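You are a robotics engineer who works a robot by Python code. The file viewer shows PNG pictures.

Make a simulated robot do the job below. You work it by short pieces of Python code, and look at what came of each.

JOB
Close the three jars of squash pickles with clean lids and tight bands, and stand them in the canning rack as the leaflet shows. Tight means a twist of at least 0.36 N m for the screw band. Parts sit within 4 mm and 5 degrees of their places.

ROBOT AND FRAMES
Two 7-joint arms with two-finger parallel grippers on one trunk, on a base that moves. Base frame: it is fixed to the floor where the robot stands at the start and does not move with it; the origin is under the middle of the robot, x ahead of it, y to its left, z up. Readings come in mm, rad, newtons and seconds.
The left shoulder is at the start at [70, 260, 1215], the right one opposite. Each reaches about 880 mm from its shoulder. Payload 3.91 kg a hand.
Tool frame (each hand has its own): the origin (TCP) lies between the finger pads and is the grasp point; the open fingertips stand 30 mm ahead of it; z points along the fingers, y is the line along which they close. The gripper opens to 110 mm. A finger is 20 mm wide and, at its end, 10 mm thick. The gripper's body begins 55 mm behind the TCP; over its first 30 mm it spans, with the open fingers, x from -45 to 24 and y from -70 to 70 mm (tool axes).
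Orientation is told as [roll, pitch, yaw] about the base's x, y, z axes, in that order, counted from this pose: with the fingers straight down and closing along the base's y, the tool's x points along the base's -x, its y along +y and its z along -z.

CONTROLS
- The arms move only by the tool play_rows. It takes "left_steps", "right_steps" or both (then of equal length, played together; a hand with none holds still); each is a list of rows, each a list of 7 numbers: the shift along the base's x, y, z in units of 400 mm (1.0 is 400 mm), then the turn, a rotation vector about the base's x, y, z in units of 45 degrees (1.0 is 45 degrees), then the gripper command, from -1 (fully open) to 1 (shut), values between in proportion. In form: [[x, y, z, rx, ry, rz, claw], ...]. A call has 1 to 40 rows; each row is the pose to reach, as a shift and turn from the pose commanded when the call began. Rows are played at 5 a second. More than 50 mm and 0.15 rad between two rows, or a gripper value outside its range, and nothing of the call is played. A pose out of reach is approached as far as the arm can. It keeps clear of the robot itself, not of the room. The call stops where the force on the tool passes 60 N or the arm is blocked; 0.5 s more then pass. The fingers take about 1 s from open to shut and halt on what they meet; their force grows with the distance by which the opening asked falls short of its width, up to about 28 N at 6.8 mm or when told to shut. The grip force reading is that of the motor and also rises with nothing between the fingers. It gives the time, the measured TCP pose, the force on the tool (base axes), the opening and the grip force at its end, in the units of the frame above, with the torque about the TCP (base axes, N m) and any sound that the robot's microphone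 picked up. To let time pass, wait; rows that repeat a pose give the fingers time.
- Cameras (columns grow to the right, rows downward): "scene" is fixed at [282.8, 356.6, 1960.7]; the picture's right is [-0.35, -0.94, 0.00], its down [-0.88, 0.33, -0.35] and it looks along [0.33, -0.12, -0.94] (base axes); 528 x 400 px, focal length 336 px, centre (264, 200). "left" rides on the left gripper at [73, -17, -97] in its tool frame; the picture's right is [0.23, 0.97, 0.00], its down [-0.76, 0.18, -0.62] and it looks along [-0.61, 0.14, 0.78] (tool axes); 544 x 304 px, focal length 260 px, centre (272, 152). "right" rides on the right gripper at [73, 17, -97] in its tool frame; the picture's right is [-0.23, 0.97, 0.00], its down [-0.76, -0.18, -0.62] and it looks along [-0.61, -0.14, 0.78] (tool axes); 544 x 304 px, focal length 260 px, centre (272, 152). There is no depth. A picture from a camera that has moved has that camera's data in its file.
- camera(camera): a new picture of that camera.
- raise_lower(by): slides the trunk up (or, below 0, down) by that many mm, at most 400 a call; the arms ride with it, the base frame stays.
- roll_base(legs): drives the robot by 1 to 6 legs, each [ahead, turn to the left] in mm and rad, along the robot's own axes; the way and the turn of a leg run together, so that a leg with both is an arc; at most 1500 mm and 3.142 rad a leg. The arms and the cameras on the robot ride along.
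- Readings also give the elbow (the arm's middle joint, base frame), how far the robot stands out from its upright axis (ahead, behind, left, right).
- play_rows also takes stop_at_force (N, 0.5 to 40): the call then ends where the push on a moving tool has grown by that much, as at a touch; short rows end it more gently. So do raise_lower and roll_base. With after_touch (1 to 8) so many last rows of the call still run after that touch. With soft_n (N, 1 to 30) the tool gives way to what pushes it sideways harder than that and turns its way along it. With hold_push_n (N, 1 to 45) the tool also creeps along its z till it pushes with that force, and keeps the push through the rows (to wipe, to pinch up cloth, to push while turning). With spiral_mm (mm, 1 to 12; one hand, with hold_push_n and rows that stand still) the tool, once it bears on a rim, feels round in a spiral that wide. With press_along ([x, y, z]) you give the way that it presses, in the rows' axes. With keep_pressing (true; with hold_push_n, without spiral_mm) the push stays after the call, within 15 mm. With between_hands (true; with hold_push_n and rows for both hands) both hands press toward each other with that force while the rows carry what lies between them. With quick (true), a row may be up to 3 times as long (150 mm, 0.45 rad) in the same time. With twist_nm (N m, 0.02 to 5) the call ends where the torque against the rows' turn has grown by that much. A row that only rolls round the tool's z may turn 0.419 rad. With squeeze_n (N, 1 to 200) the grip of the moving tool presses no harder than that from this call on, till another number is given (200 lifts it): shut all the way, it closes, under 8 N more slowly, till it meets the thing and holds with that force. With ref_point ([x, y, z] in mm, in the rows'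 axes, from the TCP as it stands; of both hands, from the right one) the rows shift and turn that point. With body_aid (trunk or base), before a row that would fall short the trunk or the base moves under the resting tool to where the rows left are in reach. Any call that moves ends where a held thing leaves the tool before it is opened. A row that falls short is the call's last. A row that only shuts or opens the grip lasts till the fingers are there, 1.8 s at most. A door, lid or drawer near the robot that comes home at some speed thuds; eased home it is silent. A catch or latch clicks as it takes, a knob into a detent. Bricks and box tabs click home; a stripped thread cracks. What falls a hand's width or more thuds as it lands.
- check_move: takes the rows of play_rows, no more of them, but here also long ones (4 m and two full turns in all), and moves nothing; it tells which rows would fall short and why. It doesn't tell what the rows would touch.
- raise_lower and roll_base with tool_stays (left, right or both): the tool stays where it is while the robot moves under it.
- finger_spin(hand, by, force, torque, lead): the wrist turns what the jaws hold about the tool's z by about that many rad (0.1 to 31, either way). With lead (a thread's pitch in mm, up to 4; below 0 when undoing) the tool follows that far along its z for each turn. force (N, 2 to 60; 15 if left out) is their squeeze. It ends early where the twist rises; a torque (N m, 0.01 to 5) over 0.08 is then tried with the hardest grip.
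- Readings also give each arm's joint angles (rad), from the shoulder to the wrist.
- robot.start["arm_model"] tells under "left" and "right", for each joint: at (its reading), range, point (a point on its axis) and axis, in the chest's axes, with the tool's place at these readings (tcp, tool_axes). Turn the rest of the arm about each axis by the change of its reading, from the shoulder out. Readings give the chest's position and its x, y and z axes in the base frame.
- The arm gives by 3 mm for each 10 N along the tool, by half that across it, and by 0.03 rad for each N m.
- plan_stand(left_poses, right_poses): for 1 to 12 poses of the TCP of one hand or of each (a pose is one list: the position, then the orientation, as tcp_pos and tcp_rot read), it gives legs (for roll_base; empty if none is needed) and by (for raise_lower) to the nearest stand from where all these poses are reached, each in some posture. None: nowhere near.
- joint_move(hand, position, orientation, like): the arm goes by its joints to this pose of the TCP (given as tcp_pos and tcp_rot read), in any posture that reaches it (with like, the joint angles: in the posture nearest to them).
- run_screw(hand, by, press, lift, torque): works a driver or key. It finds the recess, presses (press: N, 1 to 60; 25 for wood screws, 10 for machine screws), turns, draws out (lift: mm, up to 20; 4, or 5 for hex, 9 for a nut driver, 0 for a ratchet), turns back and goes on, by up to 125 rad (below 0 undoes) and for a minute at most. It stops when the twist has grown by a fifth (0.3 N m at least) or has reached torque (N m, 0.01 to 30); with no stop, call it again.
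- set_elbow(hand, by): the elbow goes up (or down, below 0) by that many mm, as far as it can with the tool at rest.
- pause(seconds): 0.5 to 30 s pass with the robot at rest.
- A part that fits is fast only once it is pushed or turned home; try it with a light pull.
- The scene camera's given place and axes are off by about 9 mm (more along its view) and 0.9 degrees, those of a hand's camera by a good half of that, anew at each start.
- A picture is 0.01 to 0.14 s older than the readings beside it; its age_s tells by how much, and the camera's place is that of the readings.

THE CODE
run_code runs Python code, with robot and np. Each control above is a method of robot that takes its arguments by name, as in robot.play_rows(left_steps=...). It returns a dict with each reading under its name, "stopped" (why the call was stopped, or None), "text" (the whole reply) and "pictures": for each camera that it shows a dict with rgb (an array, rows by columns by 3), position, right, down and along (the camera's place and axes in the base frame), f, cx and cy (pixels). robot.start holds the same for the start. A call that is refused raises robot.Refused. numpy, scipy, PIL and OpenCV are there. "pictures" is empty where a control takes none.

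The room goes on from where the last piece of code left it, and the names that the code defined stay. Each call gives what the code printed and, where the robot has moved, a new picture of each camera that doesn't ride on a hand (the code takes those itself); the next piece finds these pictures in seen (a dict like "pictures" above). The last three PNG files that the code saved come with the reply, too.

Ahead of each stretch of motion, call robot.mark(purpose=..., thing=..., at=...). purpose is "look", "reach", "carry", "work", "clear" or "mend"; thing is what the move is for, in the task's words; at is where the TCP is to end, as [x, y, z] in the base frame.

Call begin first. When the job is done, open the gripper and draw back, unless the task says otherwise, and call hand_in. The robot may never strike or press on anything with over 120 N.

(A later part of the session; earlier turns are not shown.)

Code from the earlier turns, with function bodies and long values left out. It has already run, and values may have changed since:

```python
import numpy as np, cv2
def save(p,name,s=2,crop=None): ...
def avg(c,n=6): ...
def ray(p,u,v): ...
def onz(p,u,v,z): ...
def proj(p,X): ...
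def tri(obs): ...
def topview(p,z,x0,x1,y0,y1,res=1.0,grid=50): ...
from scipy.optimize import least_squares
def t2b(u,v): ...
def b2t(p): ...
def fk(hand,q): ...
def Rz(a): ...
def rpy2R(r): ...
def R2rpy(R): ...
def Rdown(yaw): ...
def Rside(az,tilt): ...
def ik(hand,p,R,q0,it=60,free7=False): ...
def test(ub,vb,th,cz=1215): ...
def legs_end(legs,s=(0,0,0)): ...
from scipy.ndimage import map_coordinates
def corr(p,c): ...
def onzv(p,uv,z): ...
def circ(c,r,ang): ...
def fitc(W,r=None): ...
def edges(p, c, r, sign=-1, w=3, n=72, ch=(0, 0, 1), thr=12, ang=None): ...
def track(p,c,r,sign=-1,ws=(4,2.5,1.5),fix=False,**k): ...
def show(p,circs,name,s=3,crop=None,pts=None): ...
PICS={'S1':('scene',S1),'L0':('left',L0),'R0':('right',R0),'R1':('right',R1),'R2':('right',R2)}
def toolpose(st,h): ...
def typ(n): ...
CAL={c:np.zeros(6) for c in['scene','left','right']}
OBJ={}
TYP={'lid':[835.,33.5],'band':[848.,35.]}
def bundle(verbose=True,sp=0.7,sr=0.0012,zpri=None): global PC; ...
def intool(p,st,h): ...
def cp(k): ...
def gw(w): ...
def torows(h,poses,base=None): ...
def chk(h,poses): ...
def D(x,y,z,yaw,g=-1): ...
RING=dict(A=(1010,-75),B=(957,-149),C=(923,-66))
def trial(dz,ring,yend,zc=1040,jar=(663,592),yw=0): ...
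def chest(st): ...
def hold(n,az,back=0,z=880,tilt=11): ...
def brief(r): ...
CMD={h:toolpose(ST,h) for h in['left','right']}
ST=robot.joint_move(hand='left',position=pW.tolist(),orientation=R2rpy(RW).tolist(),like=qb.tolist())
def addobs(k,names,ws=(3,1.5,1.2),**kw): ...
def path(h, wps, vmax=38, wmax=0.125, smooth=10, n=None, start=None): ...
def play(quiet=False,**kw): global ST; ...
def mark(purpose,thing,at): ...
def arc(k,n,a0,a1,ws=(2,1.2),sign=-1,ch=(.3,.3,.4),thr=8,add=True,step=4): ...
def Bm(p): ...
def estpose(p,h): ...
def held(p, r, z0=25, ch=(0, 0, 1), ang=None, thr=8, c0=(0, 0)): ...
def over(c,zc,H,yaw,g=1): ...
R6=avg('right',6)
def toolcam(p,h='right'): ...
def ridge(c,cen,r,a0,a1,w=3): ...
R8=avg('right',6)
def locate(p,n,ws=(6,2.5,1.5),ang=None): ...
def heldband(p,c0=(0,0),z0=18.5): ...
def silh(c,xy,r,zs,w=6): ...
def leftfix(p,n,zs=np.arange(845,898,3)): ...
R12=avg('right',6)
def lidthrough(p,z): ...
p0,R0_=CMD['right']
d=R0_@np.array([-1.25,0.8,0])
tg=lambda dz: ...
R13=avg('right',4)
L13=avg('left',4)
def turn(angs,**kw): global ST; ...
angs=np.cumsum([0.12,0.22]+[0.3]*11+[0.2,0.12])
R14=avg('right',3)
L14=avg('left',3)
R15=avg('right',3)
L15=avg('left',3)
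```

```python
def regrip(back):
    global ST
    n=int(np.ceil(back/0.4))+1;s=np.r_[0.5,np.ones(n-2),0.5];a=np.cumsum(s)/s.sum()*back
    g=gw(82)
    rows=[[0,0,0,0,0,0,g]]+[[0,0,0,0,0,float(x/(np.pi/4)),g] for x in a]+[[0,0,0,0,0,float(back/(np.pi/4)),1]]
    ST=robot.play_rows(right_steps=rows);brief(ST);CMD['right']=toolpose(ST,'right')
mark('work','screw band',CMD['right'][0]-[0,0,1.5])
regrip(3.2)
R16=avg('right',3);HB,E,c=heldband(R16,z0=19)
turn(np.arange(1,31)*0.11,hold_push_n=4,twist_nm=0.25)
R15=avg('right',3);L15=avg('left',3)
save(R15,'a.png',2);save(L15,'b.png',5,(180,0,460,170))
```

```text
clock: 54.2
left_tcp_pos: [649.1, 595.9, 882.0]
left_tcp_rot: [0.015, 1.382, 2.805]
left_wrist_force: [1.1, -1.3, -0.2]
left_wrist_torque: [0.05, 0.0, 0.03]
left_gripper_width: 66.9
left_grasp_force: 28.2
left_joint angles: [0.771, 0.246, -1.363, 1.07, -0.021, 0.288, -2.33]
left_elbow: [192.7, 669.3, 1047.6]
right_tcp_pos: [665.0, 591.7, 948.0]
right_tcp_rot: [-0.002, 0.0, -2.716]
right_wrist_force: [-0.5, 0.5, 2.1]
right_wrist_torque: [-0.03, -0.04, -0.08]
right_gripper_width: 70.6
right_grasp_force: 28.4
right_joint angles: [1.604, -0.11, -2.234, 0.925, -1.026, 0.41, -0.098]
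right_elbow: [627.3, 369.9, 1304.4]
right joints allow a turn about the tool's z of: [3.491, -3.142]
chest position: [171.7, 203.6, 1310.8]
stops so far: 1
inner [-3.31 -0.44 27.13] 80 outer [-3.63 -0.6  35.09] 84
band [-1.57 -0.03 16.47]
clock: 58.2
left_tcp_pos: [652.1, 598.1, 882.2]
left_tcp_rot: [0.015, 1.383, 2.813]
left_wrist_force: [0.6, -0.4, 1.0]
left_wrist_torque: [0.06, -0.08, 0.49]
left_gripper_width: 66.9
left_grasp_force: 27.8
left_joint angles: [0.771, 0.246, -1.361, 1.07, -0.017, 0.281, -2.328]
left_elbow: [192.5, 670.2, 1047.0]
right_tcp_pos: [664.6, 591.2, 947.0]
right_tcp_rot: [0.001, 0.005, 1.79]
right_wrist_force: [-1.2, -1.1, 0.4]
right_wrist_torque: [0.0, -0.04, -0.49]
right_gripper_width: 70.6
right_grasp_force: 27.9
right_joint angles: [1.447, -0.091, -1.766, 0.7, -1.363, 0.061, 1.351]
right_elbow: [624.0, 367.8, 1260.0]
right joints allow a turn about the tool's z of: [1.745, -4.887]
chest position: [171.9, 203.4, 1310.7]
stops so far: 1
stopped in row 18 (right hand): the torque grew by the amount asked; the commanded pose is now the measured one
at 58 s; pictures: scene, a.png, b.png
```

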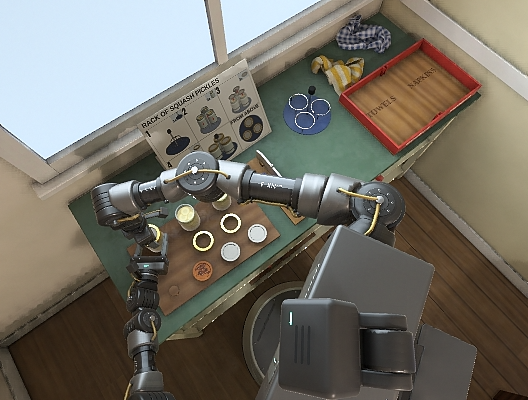

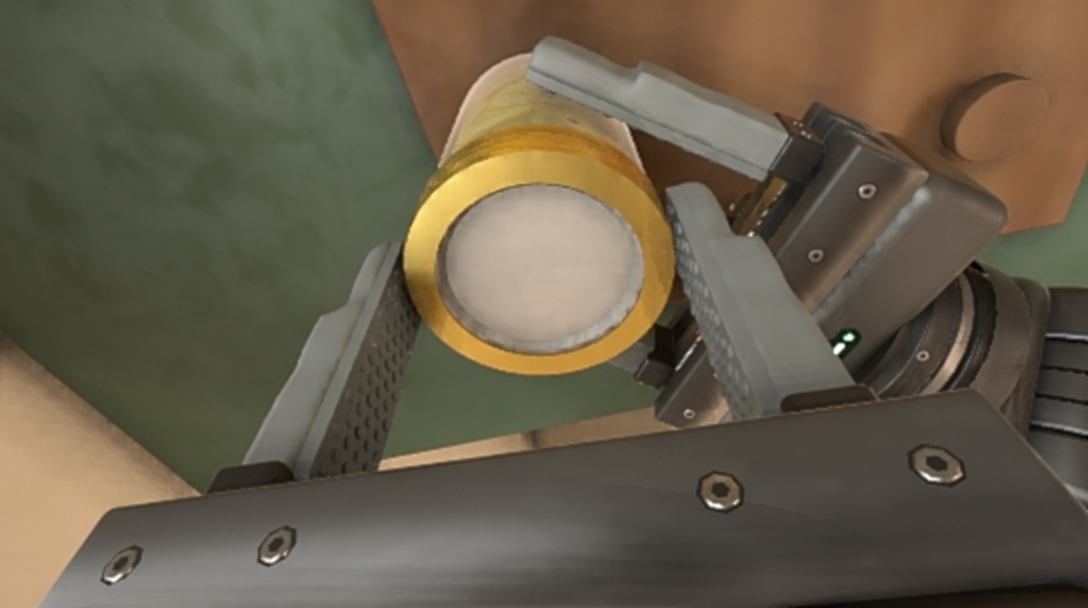

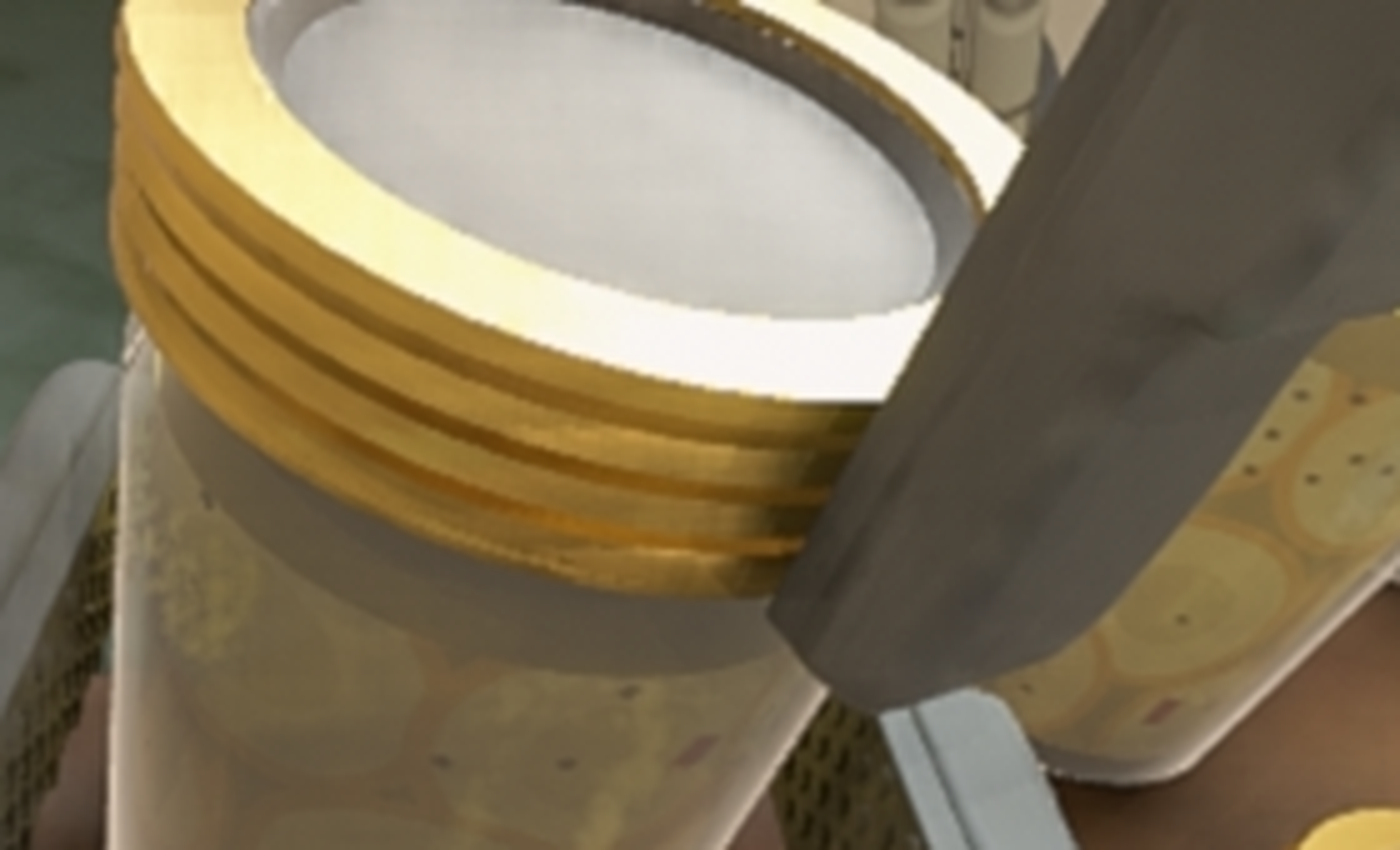

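```python
cS,cR2,cR1=cp('S1'),cp('R2'),cp('R1');cR6=corr(R6,CAL['right'])
bl=tri([(cS,130+478/9,50+1286/9),(cR2,628/3,549/3)]);br=tri([(cS,130+1280/9,50+727/9),(cR2,48/3,459/3),(cR1,153/3,614/3)]);print(bl,br)
n=np.r_[t2b(1,0),0];ey=br[0]-bl[0];ey/=np.linalg.norm(ey)
for lean in[15,20,25,30,35]:
    up=np.array([0,0,np.cos(np.radians(lean))])+np.cross(ey,[0,0,-1])*np.sin(np.radians(lean));N=np.cross(ey,up);out=[]
    for u,v in[(130+66/9,50+668/9),(130+1030/9,50+75/9)]:
        o,d=ray(cS,u,v);out.append(o+d*((bl[0]-o)@N)/(d@N))
    print(lean,[np.r_[b2t(a),a[2]].round() for a in out],np.linalg.norm(out[1]-out[0]).round(),np.linalg.norm(br[0]-bl[0]).round())
print(b2t(bl[0]),b2t(br[0]))
HB,E,c=heldband(R15,z0=17,c0=(-1.5,0))
p0,R0_=CMD['right']
W=[D(p0[0],p0[1],1062,100,1),D(720,400,1066,80,1),D(790,200,1060,55,1),D(860,40,1030,35,1),D(1000,-40,1000,26,1),D(1010,-75,1000,26,1),D(1010,-75,940,26,1)]
chk('right',W)
```

```text
(array([814.3, 460.8, 821.5]), [0.4, 0.4]) (array([941.5,  61.2, 824.3]), [0.3, 0.2, 0.3])
15 [array([ 994.,  249., 1159.]), array([1014., -125., 1160.])] 375.0 419.0
20 [array([1016.,  249., 1131.]), array([1037., -139., 1132.])] 388.0 419.0
25 [array([1036.,  248., 1106.]), array([1058., -151., 1107.])] 400.0 419.0
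30 [array([1055.,  247., 1083.]), array([1076., -163., 1084.])] 410.0 419.0
35 [array([1072.,  247., 1061.]), array([1094., -173., 1063.])] 420.0 419.0
[903.73772943 242.23799538] [ 926.83425966 -176.48213823]
inner [-2.48 -0.04 26.98] 69 outer [-2.53 -0.2  34.55] 80
band [-1.23  0.25 15.18]
every row is in reach
at 58 s; pictures: scene
```

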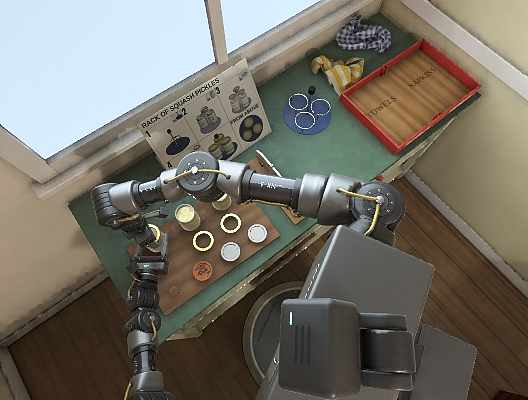

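```python
pl,Rl=CMD['left']
mark('clear','jar (left hand lets go)',pl)
play(left=[(pl,Rl,gw(106))],quiet=True)
mark('carry','closed jar',[1010,-75,943])
P_=path('right',[D(p0[0],p0[1],1062,100,1),D(720,400,1068,80,1),D(795,190,1060,55,1),D(885,10,1025,35,1)],vmax=34,smooth=16);print(len(P_));chk('right',P_)
play(right=P_)
R17=avg('right',8);PICS['R17']=('right',R17);ST17=ST
save(R17,'a.png',3)
```

```text
24
every row is in reach
clock: 64.7
left_tcp_pos: [651.9, 596.3, 882.6]
left_tcp_rot: [0.015, 1.383, 2.806]
left_wrist_force: [-0.3, 0.3, -1.1]
left_wrist_torque: [-0.01, -0.01, 0.0]
left_gripper_width: 106.1
left_grasp_force: 0.0
left_joint angles: [0.775, 0.244, -1.37, 1.063, -0.017, 0.293, -2.325]
left_elbow: [194.9, 669.0, 1051.4]
right_tcp_pos: [884.6, 8.3, 1024.3]
right_tcp_rot: [-0.001, 0.003, 0.627]
right_wrist_force: [0.0, -0.6, -4.4]
right_wrist_torque: [0.02, 0.04, -0.01]
right_gripper_width: 70.5
right_grasp_force: 27.1
right_joint angles: [1.972, 1.426, -2.135, 1.593, -1.407, 0.052, 1.861]
right_elbow: [714.6, -147.7, 1330.5]
right joints allow a turn about the tool's z of: [1.047, -4.887]
chest position: [171.3, 204.8, 1312.3]
stops so far: 1
at 65 s; pictures: scene, a.png
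```

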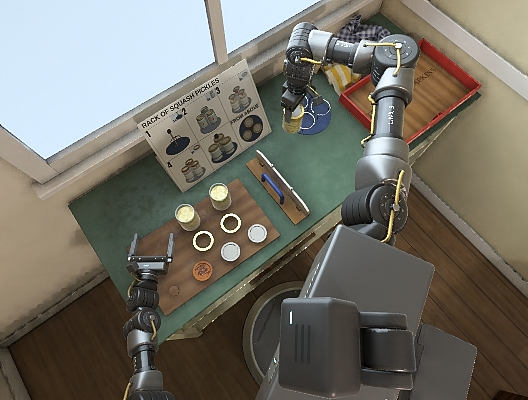

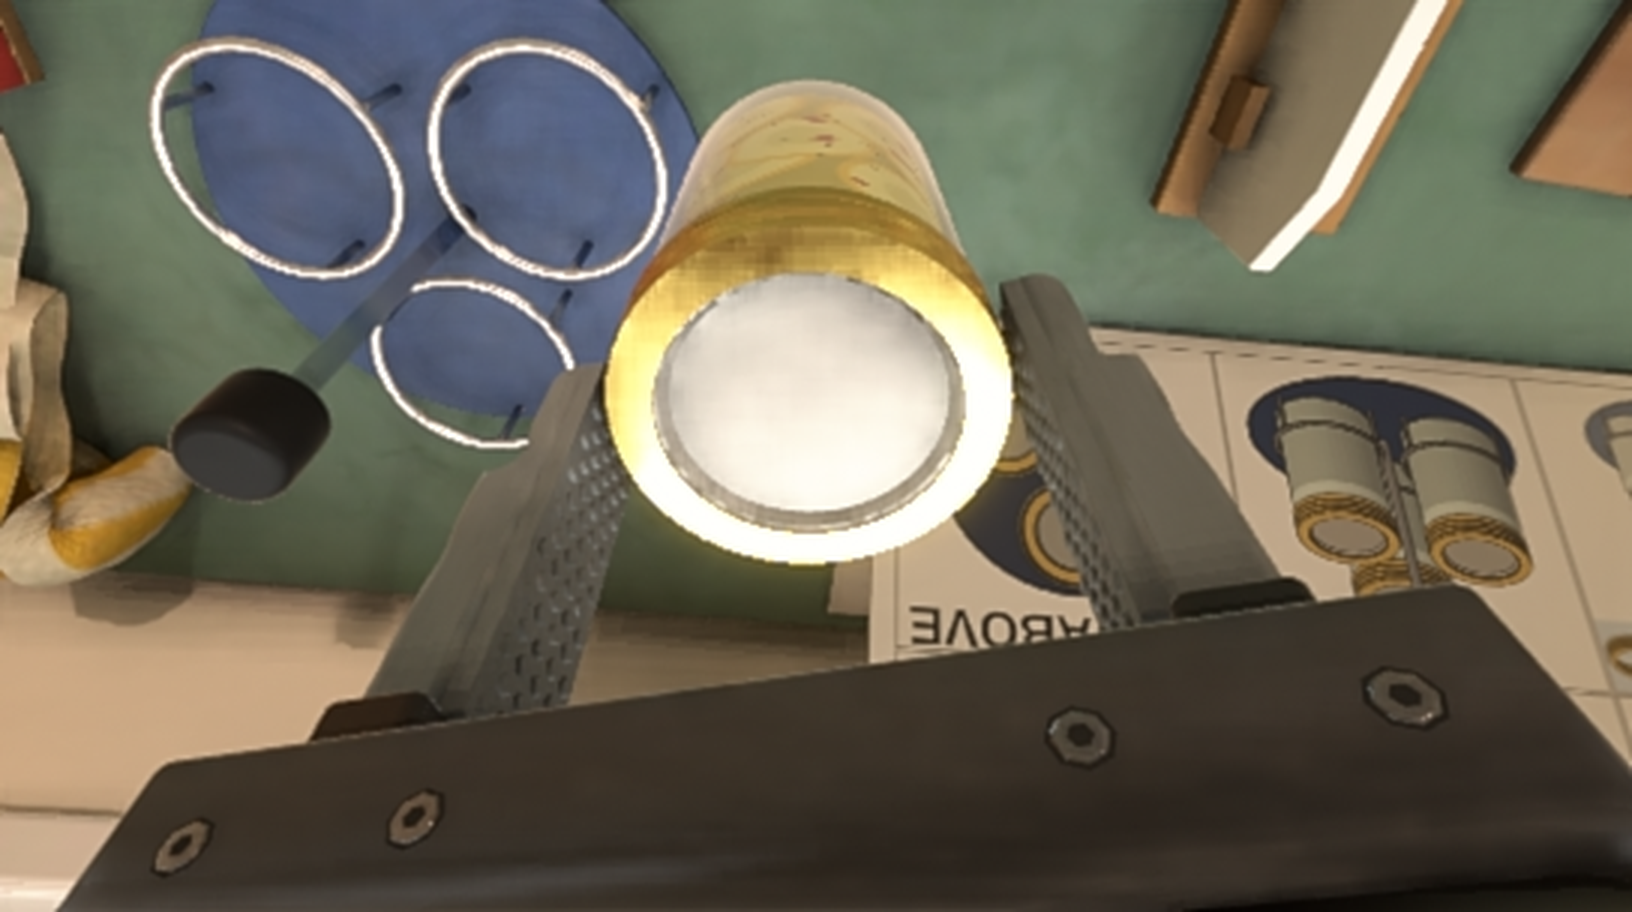

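```python
def ridgepts(p,c,r,w=3,n=90,thr=40,ch=(1,0,0)):
    img=p['rgb'].astype(float)@np.array(ch,float);ang=np.arange(n)*2*np.pi/n
    a=proj(p,circ(c,r,ang));t=proj(p,circ(c,r,ang+0.01))-a;N=np.stack([t[:,1],-t[:,0]],1);N/=np.linalg.norm(N,axis=1)[:,None]
    s=np.arange(-w-3,w+3.01,0.1);out=[]
    for i in range(n):
        P_=a[i]+np.outer(s,N[i])
        if P_.min()<1 or P_[:,0].max()>img.shape[1]-1 or P_[:,1].max()>img.shape[0]-1: continue
        v=map_coordinates(img,[P_[:,1]-.5,P_[:,0]-.5],order=1);g=v[30:-30]-np.maximum(v[:-60],v[60:]);k=g.argmax()
        if g[k]<thr or k in(0,len(g)-1): continue
        seg=v[k:k+61];ww=np.clip(seg-(v[k+30]-0.5*g[k]),0,None);out.append(a[i]+N[i]*(s[k:k+61]@ww/ww.sum()))
    return np.array(out)
def ringfit(p,xy,z,r,ws=(6,3,1.5),fix=False):
    xy=np.array(xy,float)
    for w in ws:
        E=ridgepts(p,np.r_[xy,z],r,w);q=fitc(onzv(p,E,z),r if fix else None);xy=q[:2];r=q[2]
    res=np.linalg.norm(onzv(p,E,z)[:,:2]-xy,axis=1)-r
    return E[abs(res)<max(0.8,0.4*np.linalg.norm(np.r_[xy,z]-p['position'])/p['f'])],q
c=corr(R17,CAL['right']);cS=cp('S1');RE={};allp=[]
for n,(u,v) in dict(A=(478,362),B=(278,160),C=(548,160)).items():
    E,q=ringfit(c,onz(c,u/3,v/3,853)[:2],853,38);E2,q2=ringfit(cS,RING[n],853,38,ws=(1.5,1));RE[n]=(E,E2);allp+=list(E)
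    print(n,q.round(1),len(E),q2.round(1),len(E2))
def f(x):
    z,r,cx,cy,rho,ph,sx,sy=x;out=[]
    for i,n in enumerate('ACB'):
        cc=np.array([cx+rho*np.cos(ph+i*2*np.pi/3),cy+rho*np.sin(ph+i*2*np.pi/3)])
        out+=[(np.linalg.norm(onzv(c,RE[n][0],z)[:,:2]-cc,axis=1)-r)/0.4,(np.linalg.norm(onzv(cS,RE[n][1],z)[:,:2]-cc-[sx,sy],axis=1)-r)/1.0]
    return np.r_[np.concatenate(out),sx/1.0,sy/1.0]
s=least_squares(f,[853,38,965,-97,51,0.45,0,0],loss='soft_l1');print(s.x.round(2),np.sqrt((s.fun**2).mean()))
RK=s.x
print('post foot',onz(c,467/3,213/3,824),tri([(c,467/3,213/3),(cS,235+72.2,70+44.0)]))
print('knob top',tri([(c,232/3,458/3),(cS,235+77.5,70+18.5)]))
show(c,[(np.r_[RK[2:4],z],r) for z,r in[(824,95),(979,14),(958,14)]],'a.png',6,(30,0,250,180),allp)
```

```text
A [1013.7  -79.1   37.1] 63 [1011.9  -78.    36.9] 80
B [ 960.2 -150.    37.2] 90 [ 958.4 -149.7   36.9] 75
C [925.5 -68.   37.2] 90 [923.4 -67.3  37.3] 84
[ 8.5312e+02  3.7140e+01  9.6638e+02 -9.9000e+01  5.1370e+01  4.0000e-01
 -1.9800e+00  7.6000e-01] 0.7001139730332159
post foot [965.77434795 -99.21270676 824.        ] (array([ 968.2, -100.9,  818.6]), [0.4, 0.4])
knob top (array([966.1, -99.3, 975.5]), [0.2, 0.2])
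at 65 s; pictures: a.png
```

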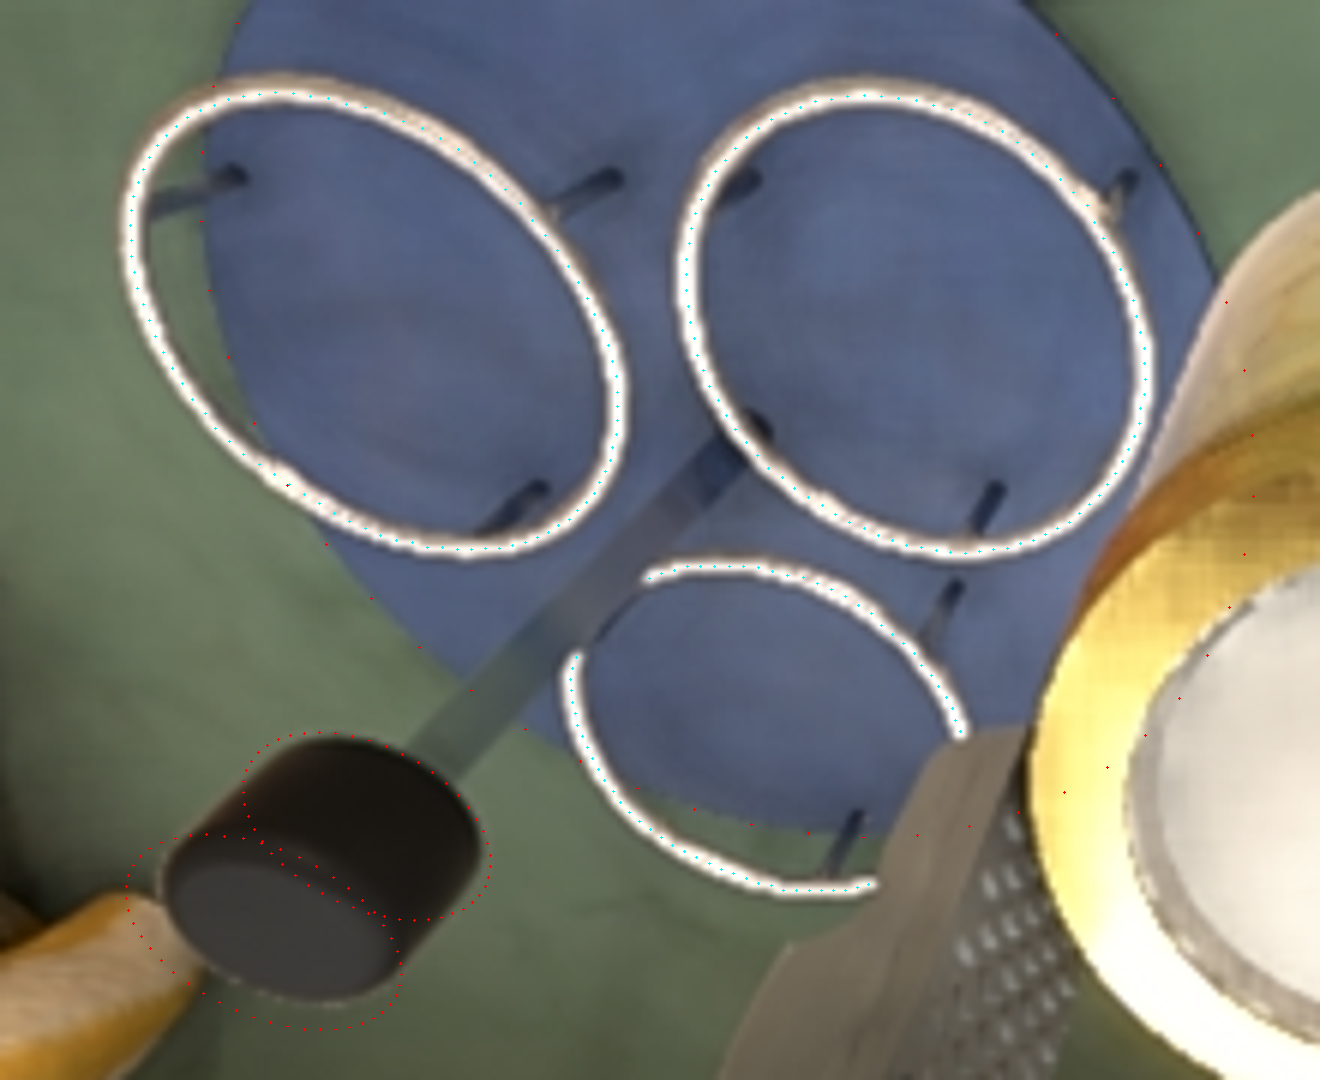

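```python
RC=RK[2:4];RING={n:RC+RK[4]*np.array([np.cos(RK[5]+i*2*np.pi/3),np.sin(RK[5]+i*2*np.pi/3)]) for i,n in enumerate('ACB')};print(RING)
def jarbase(p,z,r=None,c0=(0,0)):
    c=toolcam(p)
    E,q=track(c,[*c0,z],r or 34,ws=(6,3,1.5),ch=(1,0,0),ang=np.radians(np.arange(-52,75,2)),thr=6,fix=True)
    return (fitc(onzv(c,E,z)),q,len(E)),E
for nm,p,zt in[('R8',R8,949.7),('R12',R12,976),('R13',R13,953.6),('R17',R17,947)]:
    print(nm,jarbase(p,zt-832)[0])
HJ=np.array([-2.9,-0.1,0])
yawA=23
w=over(RING['A']+1.5*np.array([np.cos(.4),np.sin(.4)]),990,HJ,yawA);print(w[0])
P_=path('right',[D(975,-12,1000,28,1),D(1017,-48,992,24,1),w],vmax=24,smooth=10);print(len(P_),[round(float(np.linalg.norm(a[0][:2]-RC)),1) for a in P_]);chk('right',P_)
```

```text
{'A': array([1013.68541167,  -78.97494608]), 'C': array([925.3868489 , -68.04641322]), 'B': array([ 960.07174319, -149.97947812])}
R8 (array([ 2.6043855 ,  0.05898695, 33.99121767]), array([ 2.59411692,  0.05698001, 34.        ]), 64)
R12 (array([-1.42976218,  1.13987405, 34.26918   ]), array([-1.1163132 ,  1.20363842, 34.        ]), 64)
R13 (array([ 0.10667272, -0.30611393, 34.01176748]), array([ 0.1204237 , -0.30339784, 34.        ]), 64)
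R17 (array([-3.48299673, -0.78174457, 34.23797876]), array([-3.20557041, -0.72764069, 34.        ]), 64)
[1012.35846597  -79.43188835  990.        ]
10 [131.7, 119.5, 105.4, 94.5, 87.0, 78.0, 71.8, 63.8, 53.1, 50.0]
every row is in reach
at 65 s; pictures: scene
```

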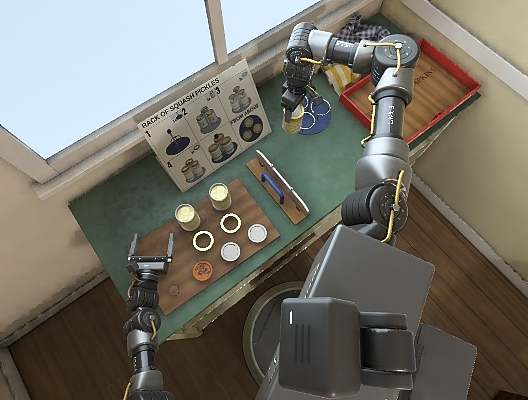

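```python
HJ=np.array([-3.2,-0.7,0])
w=over(RING['A']+2.5*np.array([np.cos(.4),np.sin(.4)]),988,HJ,yawA)
mark('carry','closed jar',over(RING['A'],943,HJ,yawA)[0])
P_=path('right',[D(975,-12,1000,28,1),D(1017,-48,990,24,1),w],vmax=22,smooth=10)
play(right=P_)
R18=avg('right',8)
def ringfix(p,n,hj=None):
    c=corr(p,CAL['right']);t,R=estpose(c,'right');qs={};allp=[]
    for m in RING:
        try:
            E,q=ringfit(c,RING[m],853.1,37.14,ws=(5,2.5,1.5),fix=True);qs[m]=(q[:2]-RING[m],len(E));allp+=list(E)
        except Exception as e: pass
    print({m:(v[0].round(1),v[1]) for m,v in qs.items()})
    jb=jarbase(p,115,c0=HJ[:2])[0];base=t+R@np.r_[jb[1][:2],115]
    print('base in tool',jb[1].round(1),jb[2],'world',base.round(1),'ring',RING[n].round(1),'tcp',t.round(1),'cmd',CMD['right'][0].round(1),R2rpy(R).round(3))
    show(c,[(np.r_[RING[m],853.1],37.14) for m in RING],'a.png',3,None,allp)
    return qs,base
qs,base=ringfix(R18,'A')
```

```text
clock: 67.3
left_tcp_pos: [651.9, 595.9, 882.9]
left_tcp_rot: [0.015, 1.379, 2.802]
left_wrist_force: [0.8, 0.3, -0.2]
left_wrist_torque: [-0.03, 0.02, -0.01]
left_gripper_width: 106.1
left_grasp_force: 0.1
left_joint angles: [0.773, 0.239, -1.372, 1.052, -0.016, 0.3, -2.327]
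left_elbow: [192.6, 668.5, 1051.8]
right_tcp_pos: [1012.2, -78.2, 987.3]
right_tcp_rot: [0.003, -0.002, 0.415]
right_wrist_force: [0.5, 0.5, -3.7]
right_wrist_torque: [-0.03, 0.03, 0.0]
right_gripper_width: 70.5
right_grasp_force: 28.0
right_joint angles: [1.592, 1.072, -2.332, 0.522, -1.148, 0.632, 1.501]
right_elbow: [768.5, -30.7, 1299.7]
right joints allow a turn about the tool's z of: [1.571, -4.538]
chest position: [172.9, 203.3, 1315.5]
stops so far: 1
{'A': (array([ 2.3, -0.9]), 23), 'B': (array([ 2.8, -0.6]), 18)}
base in tool [-4.1  1.3 34. ] 18 world [1015.2  -75.2  871.4] ring [1013.7  -79. ] tcp [1011.6  -78.4  986.4] cmd [1012.8  -78.6  988. ] [ 0.    -0.004  0.42 ]
at 67 s; pictures: scene, a.png
```

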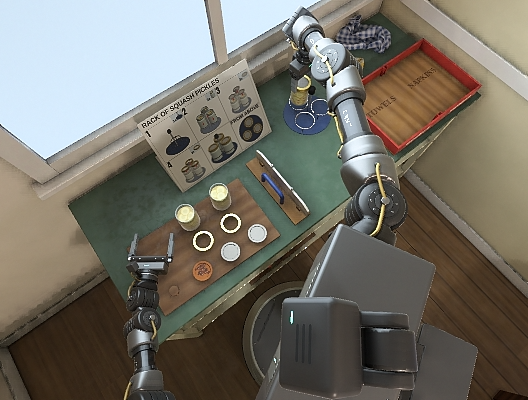

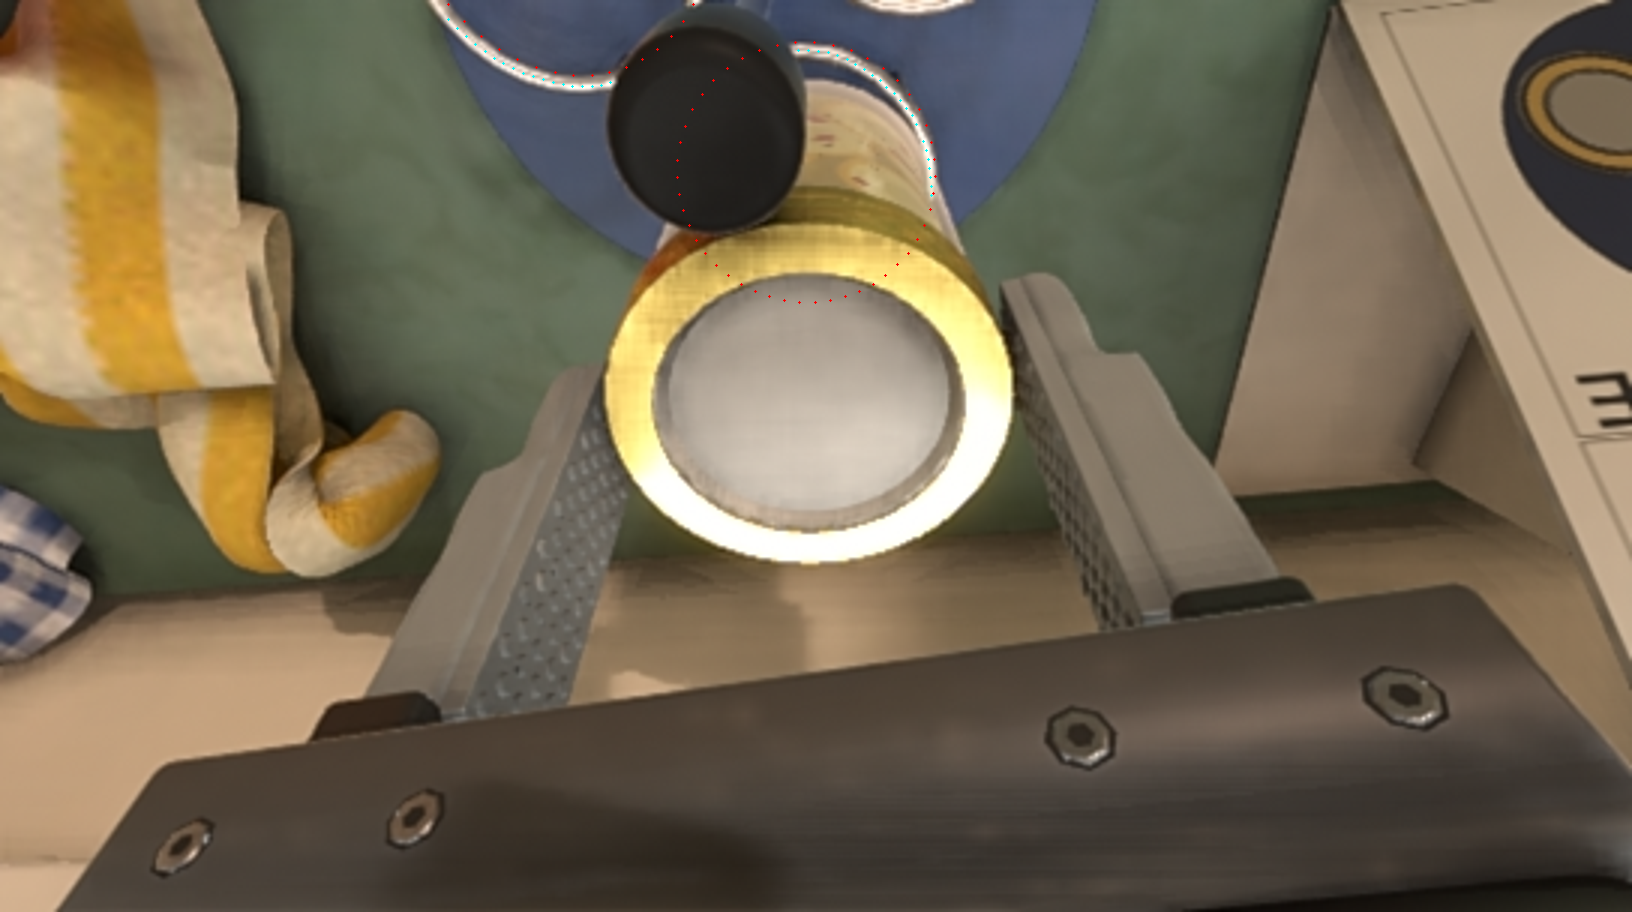

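```python
c=corr(R18,CAL['right']);t,R=estpose(c,'right')
E,q=track(c,np.r_[RC,975],12.5,sign=1,ws=(8,4,2),ch=(.4,.4,.2),ang=np.radians(np.arange(-80,125,5)),thr=8);print('knob',q.round(1),len(E),RC.round(1))
base=t+R@np.r_[HJ[:2],115];d=RING['A']+[2.3,-0.85]-base[:2];print(base.round(1),d.round(1))
p0,R0_=CMD['right'];tg=lambda dz,s=1:(p0+[d[0]*s,d[1]*s,dz],R0_,1)
mark('carry','closed jar',tg(-45)[0])
play(right=[tg(-4,.7),tg(-9)]+[tg(z) for z in(-14,-19,-24,-29,-34,-38,-41,-44,-46,-48,-50)],stop_at_force=5)
R19=avg('right',4);save(R19,'a.png',3)
```

```text
knob [969.2 -99.4  12.6] 33 [966.4 -99. ]
[1015.2  -77.5  871.4] [ 0.8 -2.4]
clock: 70.7
left_tcp_pos: [651.9, 596.1, 882.7]
left_tcp_rot: [0.017, 1.382, 2.807]
left_wrist_force: [0.3, -0.4, 0.7]
left_wrist_torque: [-0.01, -0.01, -0.01]
left_gripper_width: 106.1
left_grasp_force: 0.1
left_joint angles: [0.773, 0.239, -1.37, 1.052, -0.016, 0.3, -2.327]
left_elbow: [192.6, 668.5, 1051.8]
right_tcp_pos: [1014.1, -80.6, 940.4]
right_tcp_rot: [0.001, 0.0, 0.415]
right_wrist_force: [-0.3, 0.5, -4.5]
right_wrist_torque: [-0.02, -0.01, 0.0]
right_gripper_width: 70.5
right_grasp_force: 28.0
right_joint angles: [1.408, 1.018, -2.334, 0.422, -0.998, 0.744, 1.583]
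right_elbow: [766.7, -17.2, 1261.3]
right joints allow a turn about the tool's z of: [1.396, -4.712]
chest position: [172.6, 203.6, 1314.4]
stops so far: 1
stopped in row 13 (right hand): the force on the tool changed by as much as was asked; the commanded pose now lies on the row's line, as far along as the tool got
at 71 s; pictures: scene, a.png
```

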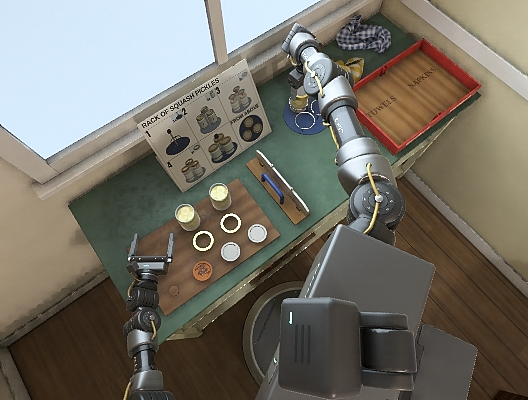

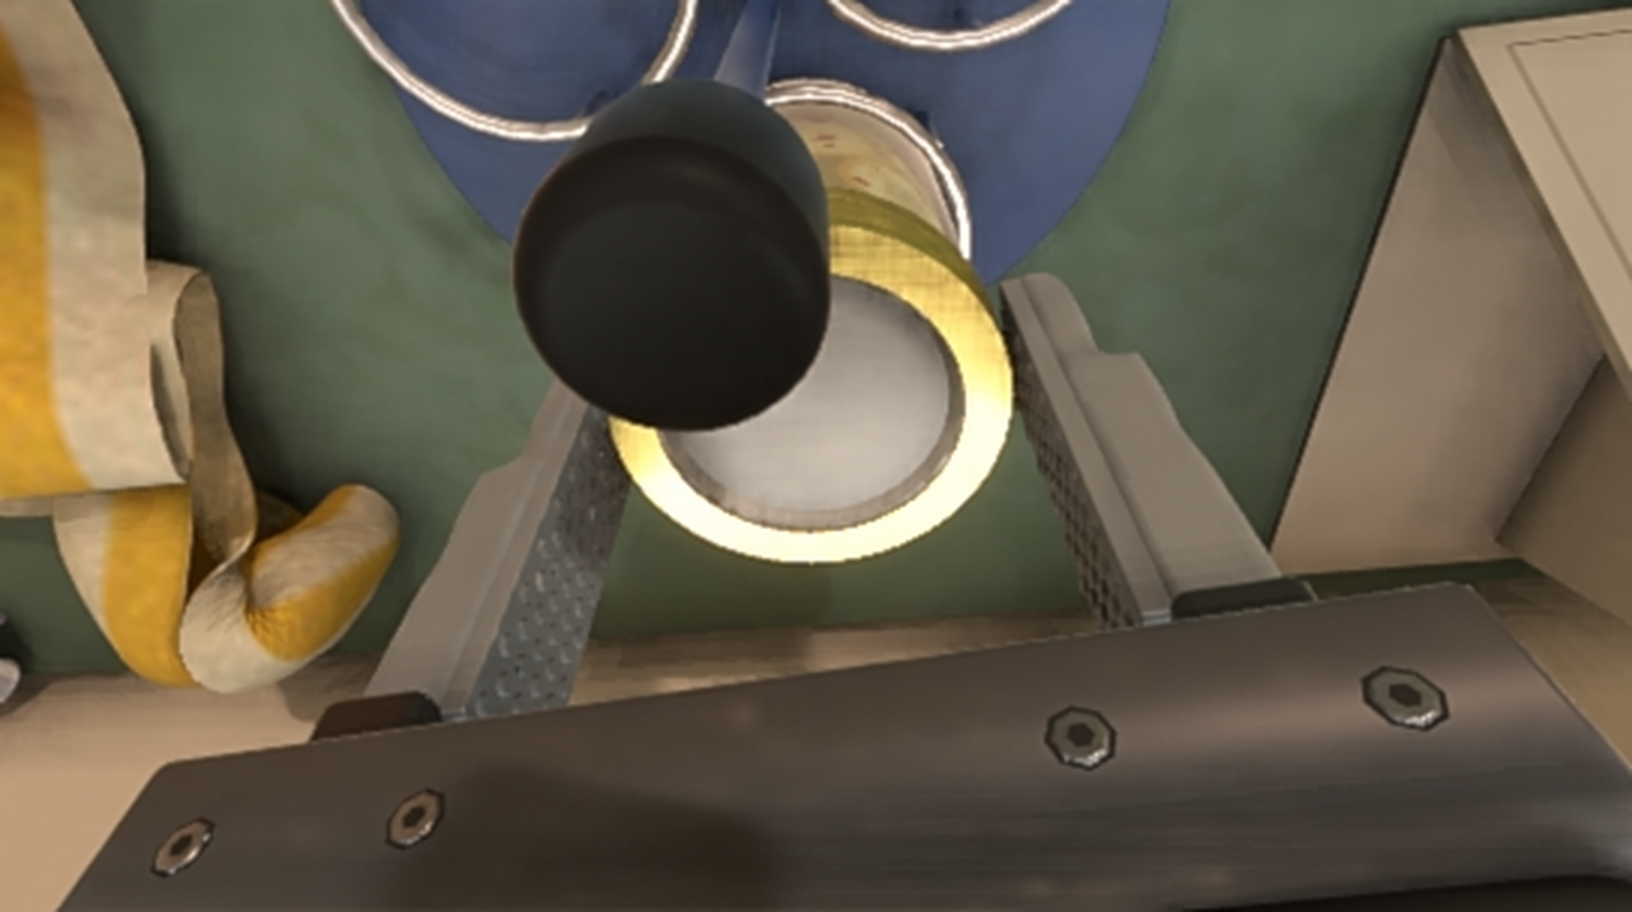

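```python
p0=np.array([1013.6,-81.0,940.2]);CMD['right']=(p0,Rdown(np.radians(23.5)));R0_=CMD['right'][1]
mark('clear','closed jar',p0+[0,0,70])
play(right=[(p0-[0,0,1.0],R0_,1),(p0-[0,0,1.0],R0_,gw(84))],quiet=True);print(ST['right_wrist_force'],ST['right_gripper_width'])
P1=path('right',[D(p0[0],p0[1],1008,24,gw(86))],vmax=30)
play(right=P1,quiet=True)
R20=avg('right',4)
YL=190
mark('reach','clean lid',[*OBJ['lidM'],870])
P_=path('right',[D(960,0,1030,45,gw(86)),D(760,200,1020,115,gw(86)),D(560,352,965,180,gw(86)),D(*OBJ['lidM'],905,YL,gw(84))],vmax=40,wmax=0.135,smooth=20);print(len(P_));chk('right',P_)
play(right=P_)
R21=avg('right',6)
tt,E,c=locate(R21,'lidM')
show(c,[],'a.png',3,None,E);save(R20,'b.png',2)
```

```text
[0.3, 0.9, 0.3] 84.9
24
every row is in reach
clock: 79.1
left_tcp_pos: [651.4, 596.7, 882.8]
left_tcp_rot: [0.02, 1.382, 2.806]
left_wrist_force: [0.2, 1.1, 0.0]
left_wrist_torque: [0.01, -0.04, 0.0]
left_gripper_width: 106.1
left_grasp_force: 0.0
left_joint angles: [0.771, 0.236, -1.372, 1.044, -0.014, 0.307, -2.328]
left_elbow: [197.7, 668.9, 1052.9]
right_tcp_pos: [543.2, 368.8, 906.3]
right_tcp_rot: [-0.001, 0.0, -2.965]
right_wrist_force: [0.2, 0.2, 0.2]
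right_wrist_torque: [0.0, 0.01, -0.01]
right_gripper_width: 84.6
right_grasp_force: 0.1
right_joint angles: [1.492, 0.284, -2.073, 2.059, -1.131, -0.305, 0.737]
right_elbow: [724.2, 261.5, 1273.0]
right joints allow a turn about the tool's z of: [2.269, -3.84]
chest position: [172.2, 205.4, 1316.8]
stops so far: 1
lidM seen [541.6 370.5  32. ] free z [540.9 370.5 841.5] 72 tcp est [542.9 370.4 904.4] -> [543.8 369.2 904.4] cmd [542.6 369.2 905. ] [ 2.000e-03 -2.000e-03 -2.962e+00]
at 79 s; pictures: scene, a.png, b.png
```

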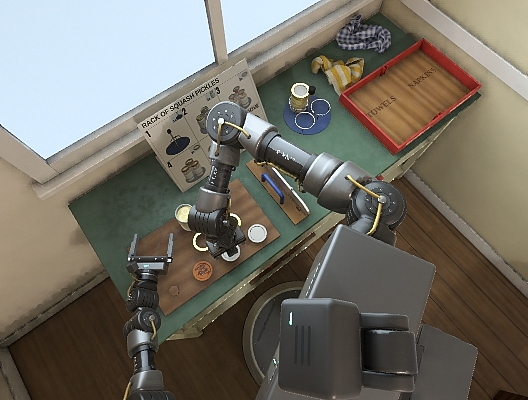

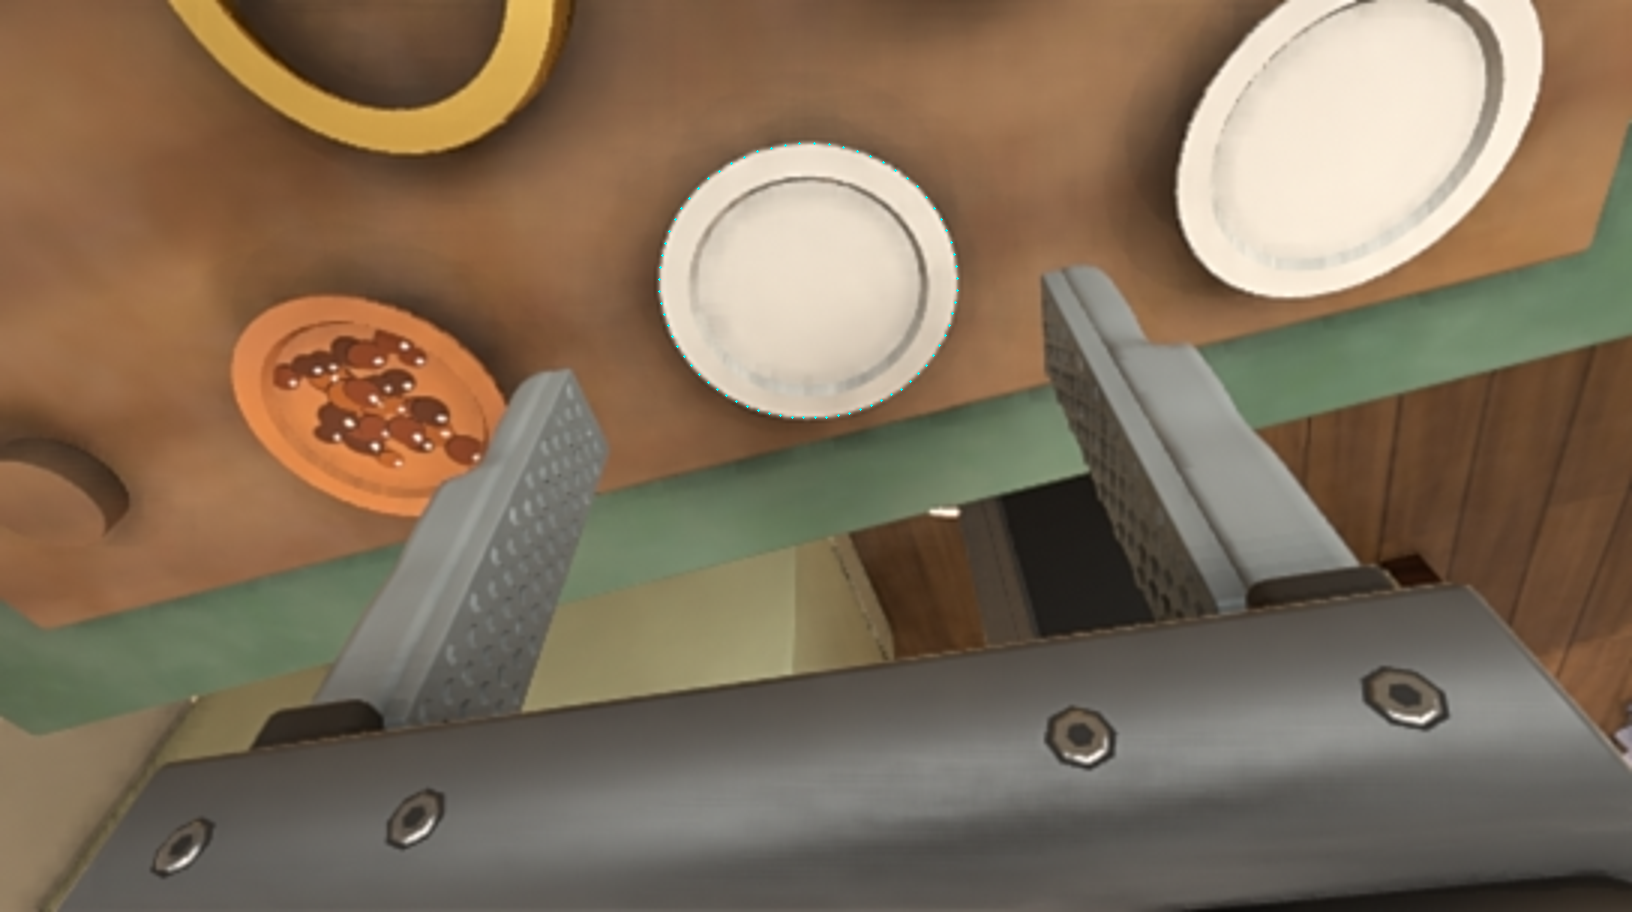

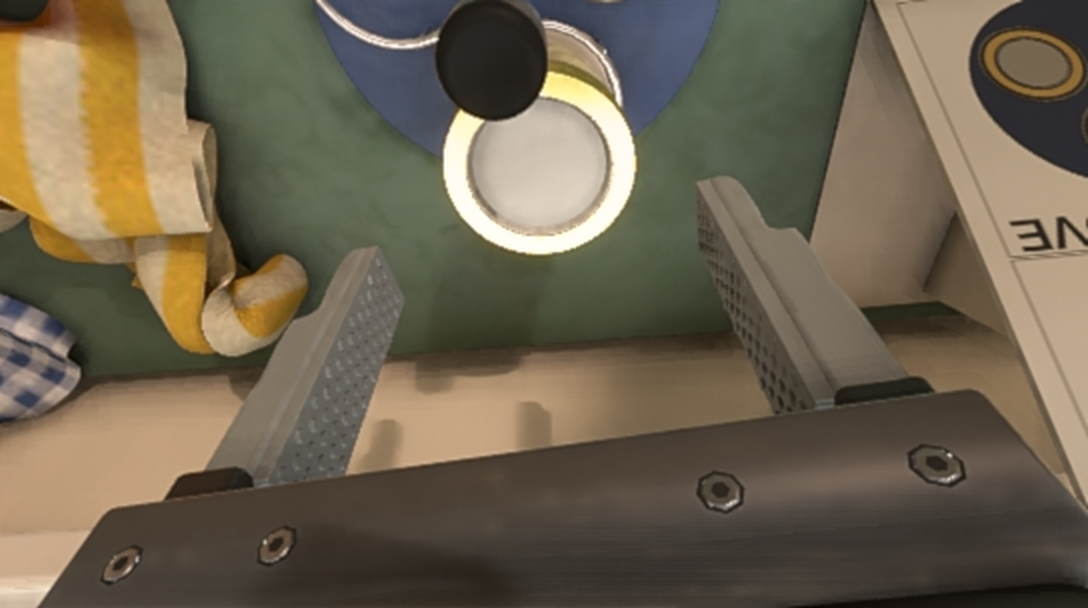

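```python
b=OBJ['lidM']+[-1.2,0]
mark('reach','clean lid',[*b,868])
P_=path('right',[D(*b,868,YL,gw(76))],vmax=20)
play(right=P_+[D(*b,868,YL,1)],squeeze_n=10)
R22=avg('right',6)
HL,E,c=held(R22,TYP['lid'][1]+0.15,z0=26)
show(c,[(HL,32.2)],'a.png',2,None,E)
```

```text
clock: 81.7
left_tcp_pos: [651.4, 596.6, 882.8]
left_tcp_rot: [0.017, 1.381, 2.806]
left_wrist_force: [-0.7, -0.3, 0.2]
left_wrist_torque: [0.01, 0.02, -0.03]
left_gripper_width: 106.1
left_grasp_force: 0.0
left_joint angles: [0.771, 0.236, -1.372, 1.044, -0.014, 0.307, -2.328]
left_elbow: [197.7, 668.9, 1052.9]
right_tcp_pos: [540.7, 368.3, 866.7]
right_tcp_rot: [0.006, -0.001, -2.965]
right_wrist_force: [-0.1, -0.1, 0.4]
right_wrist_torque: [-0.01, -0.02, 0.0]
right_gripper_width: 63.2
right_grasp_force: 7.9
right_joint angles: [1.405, 0.276, -2.1, 1.969, -1.091, -0.358, 0.658]
right_elbow: [719.9, 259.1, 1241.6]
right joints allow a turn about the tool's z of: [2.269, -3.665]
chest position: [172.2, 205.3, 1316.8]
stops so far: 1
held [ 0.08 -0.23 24.03] rms 0.1 78
at 82 s; pictures: scene, a.png
```

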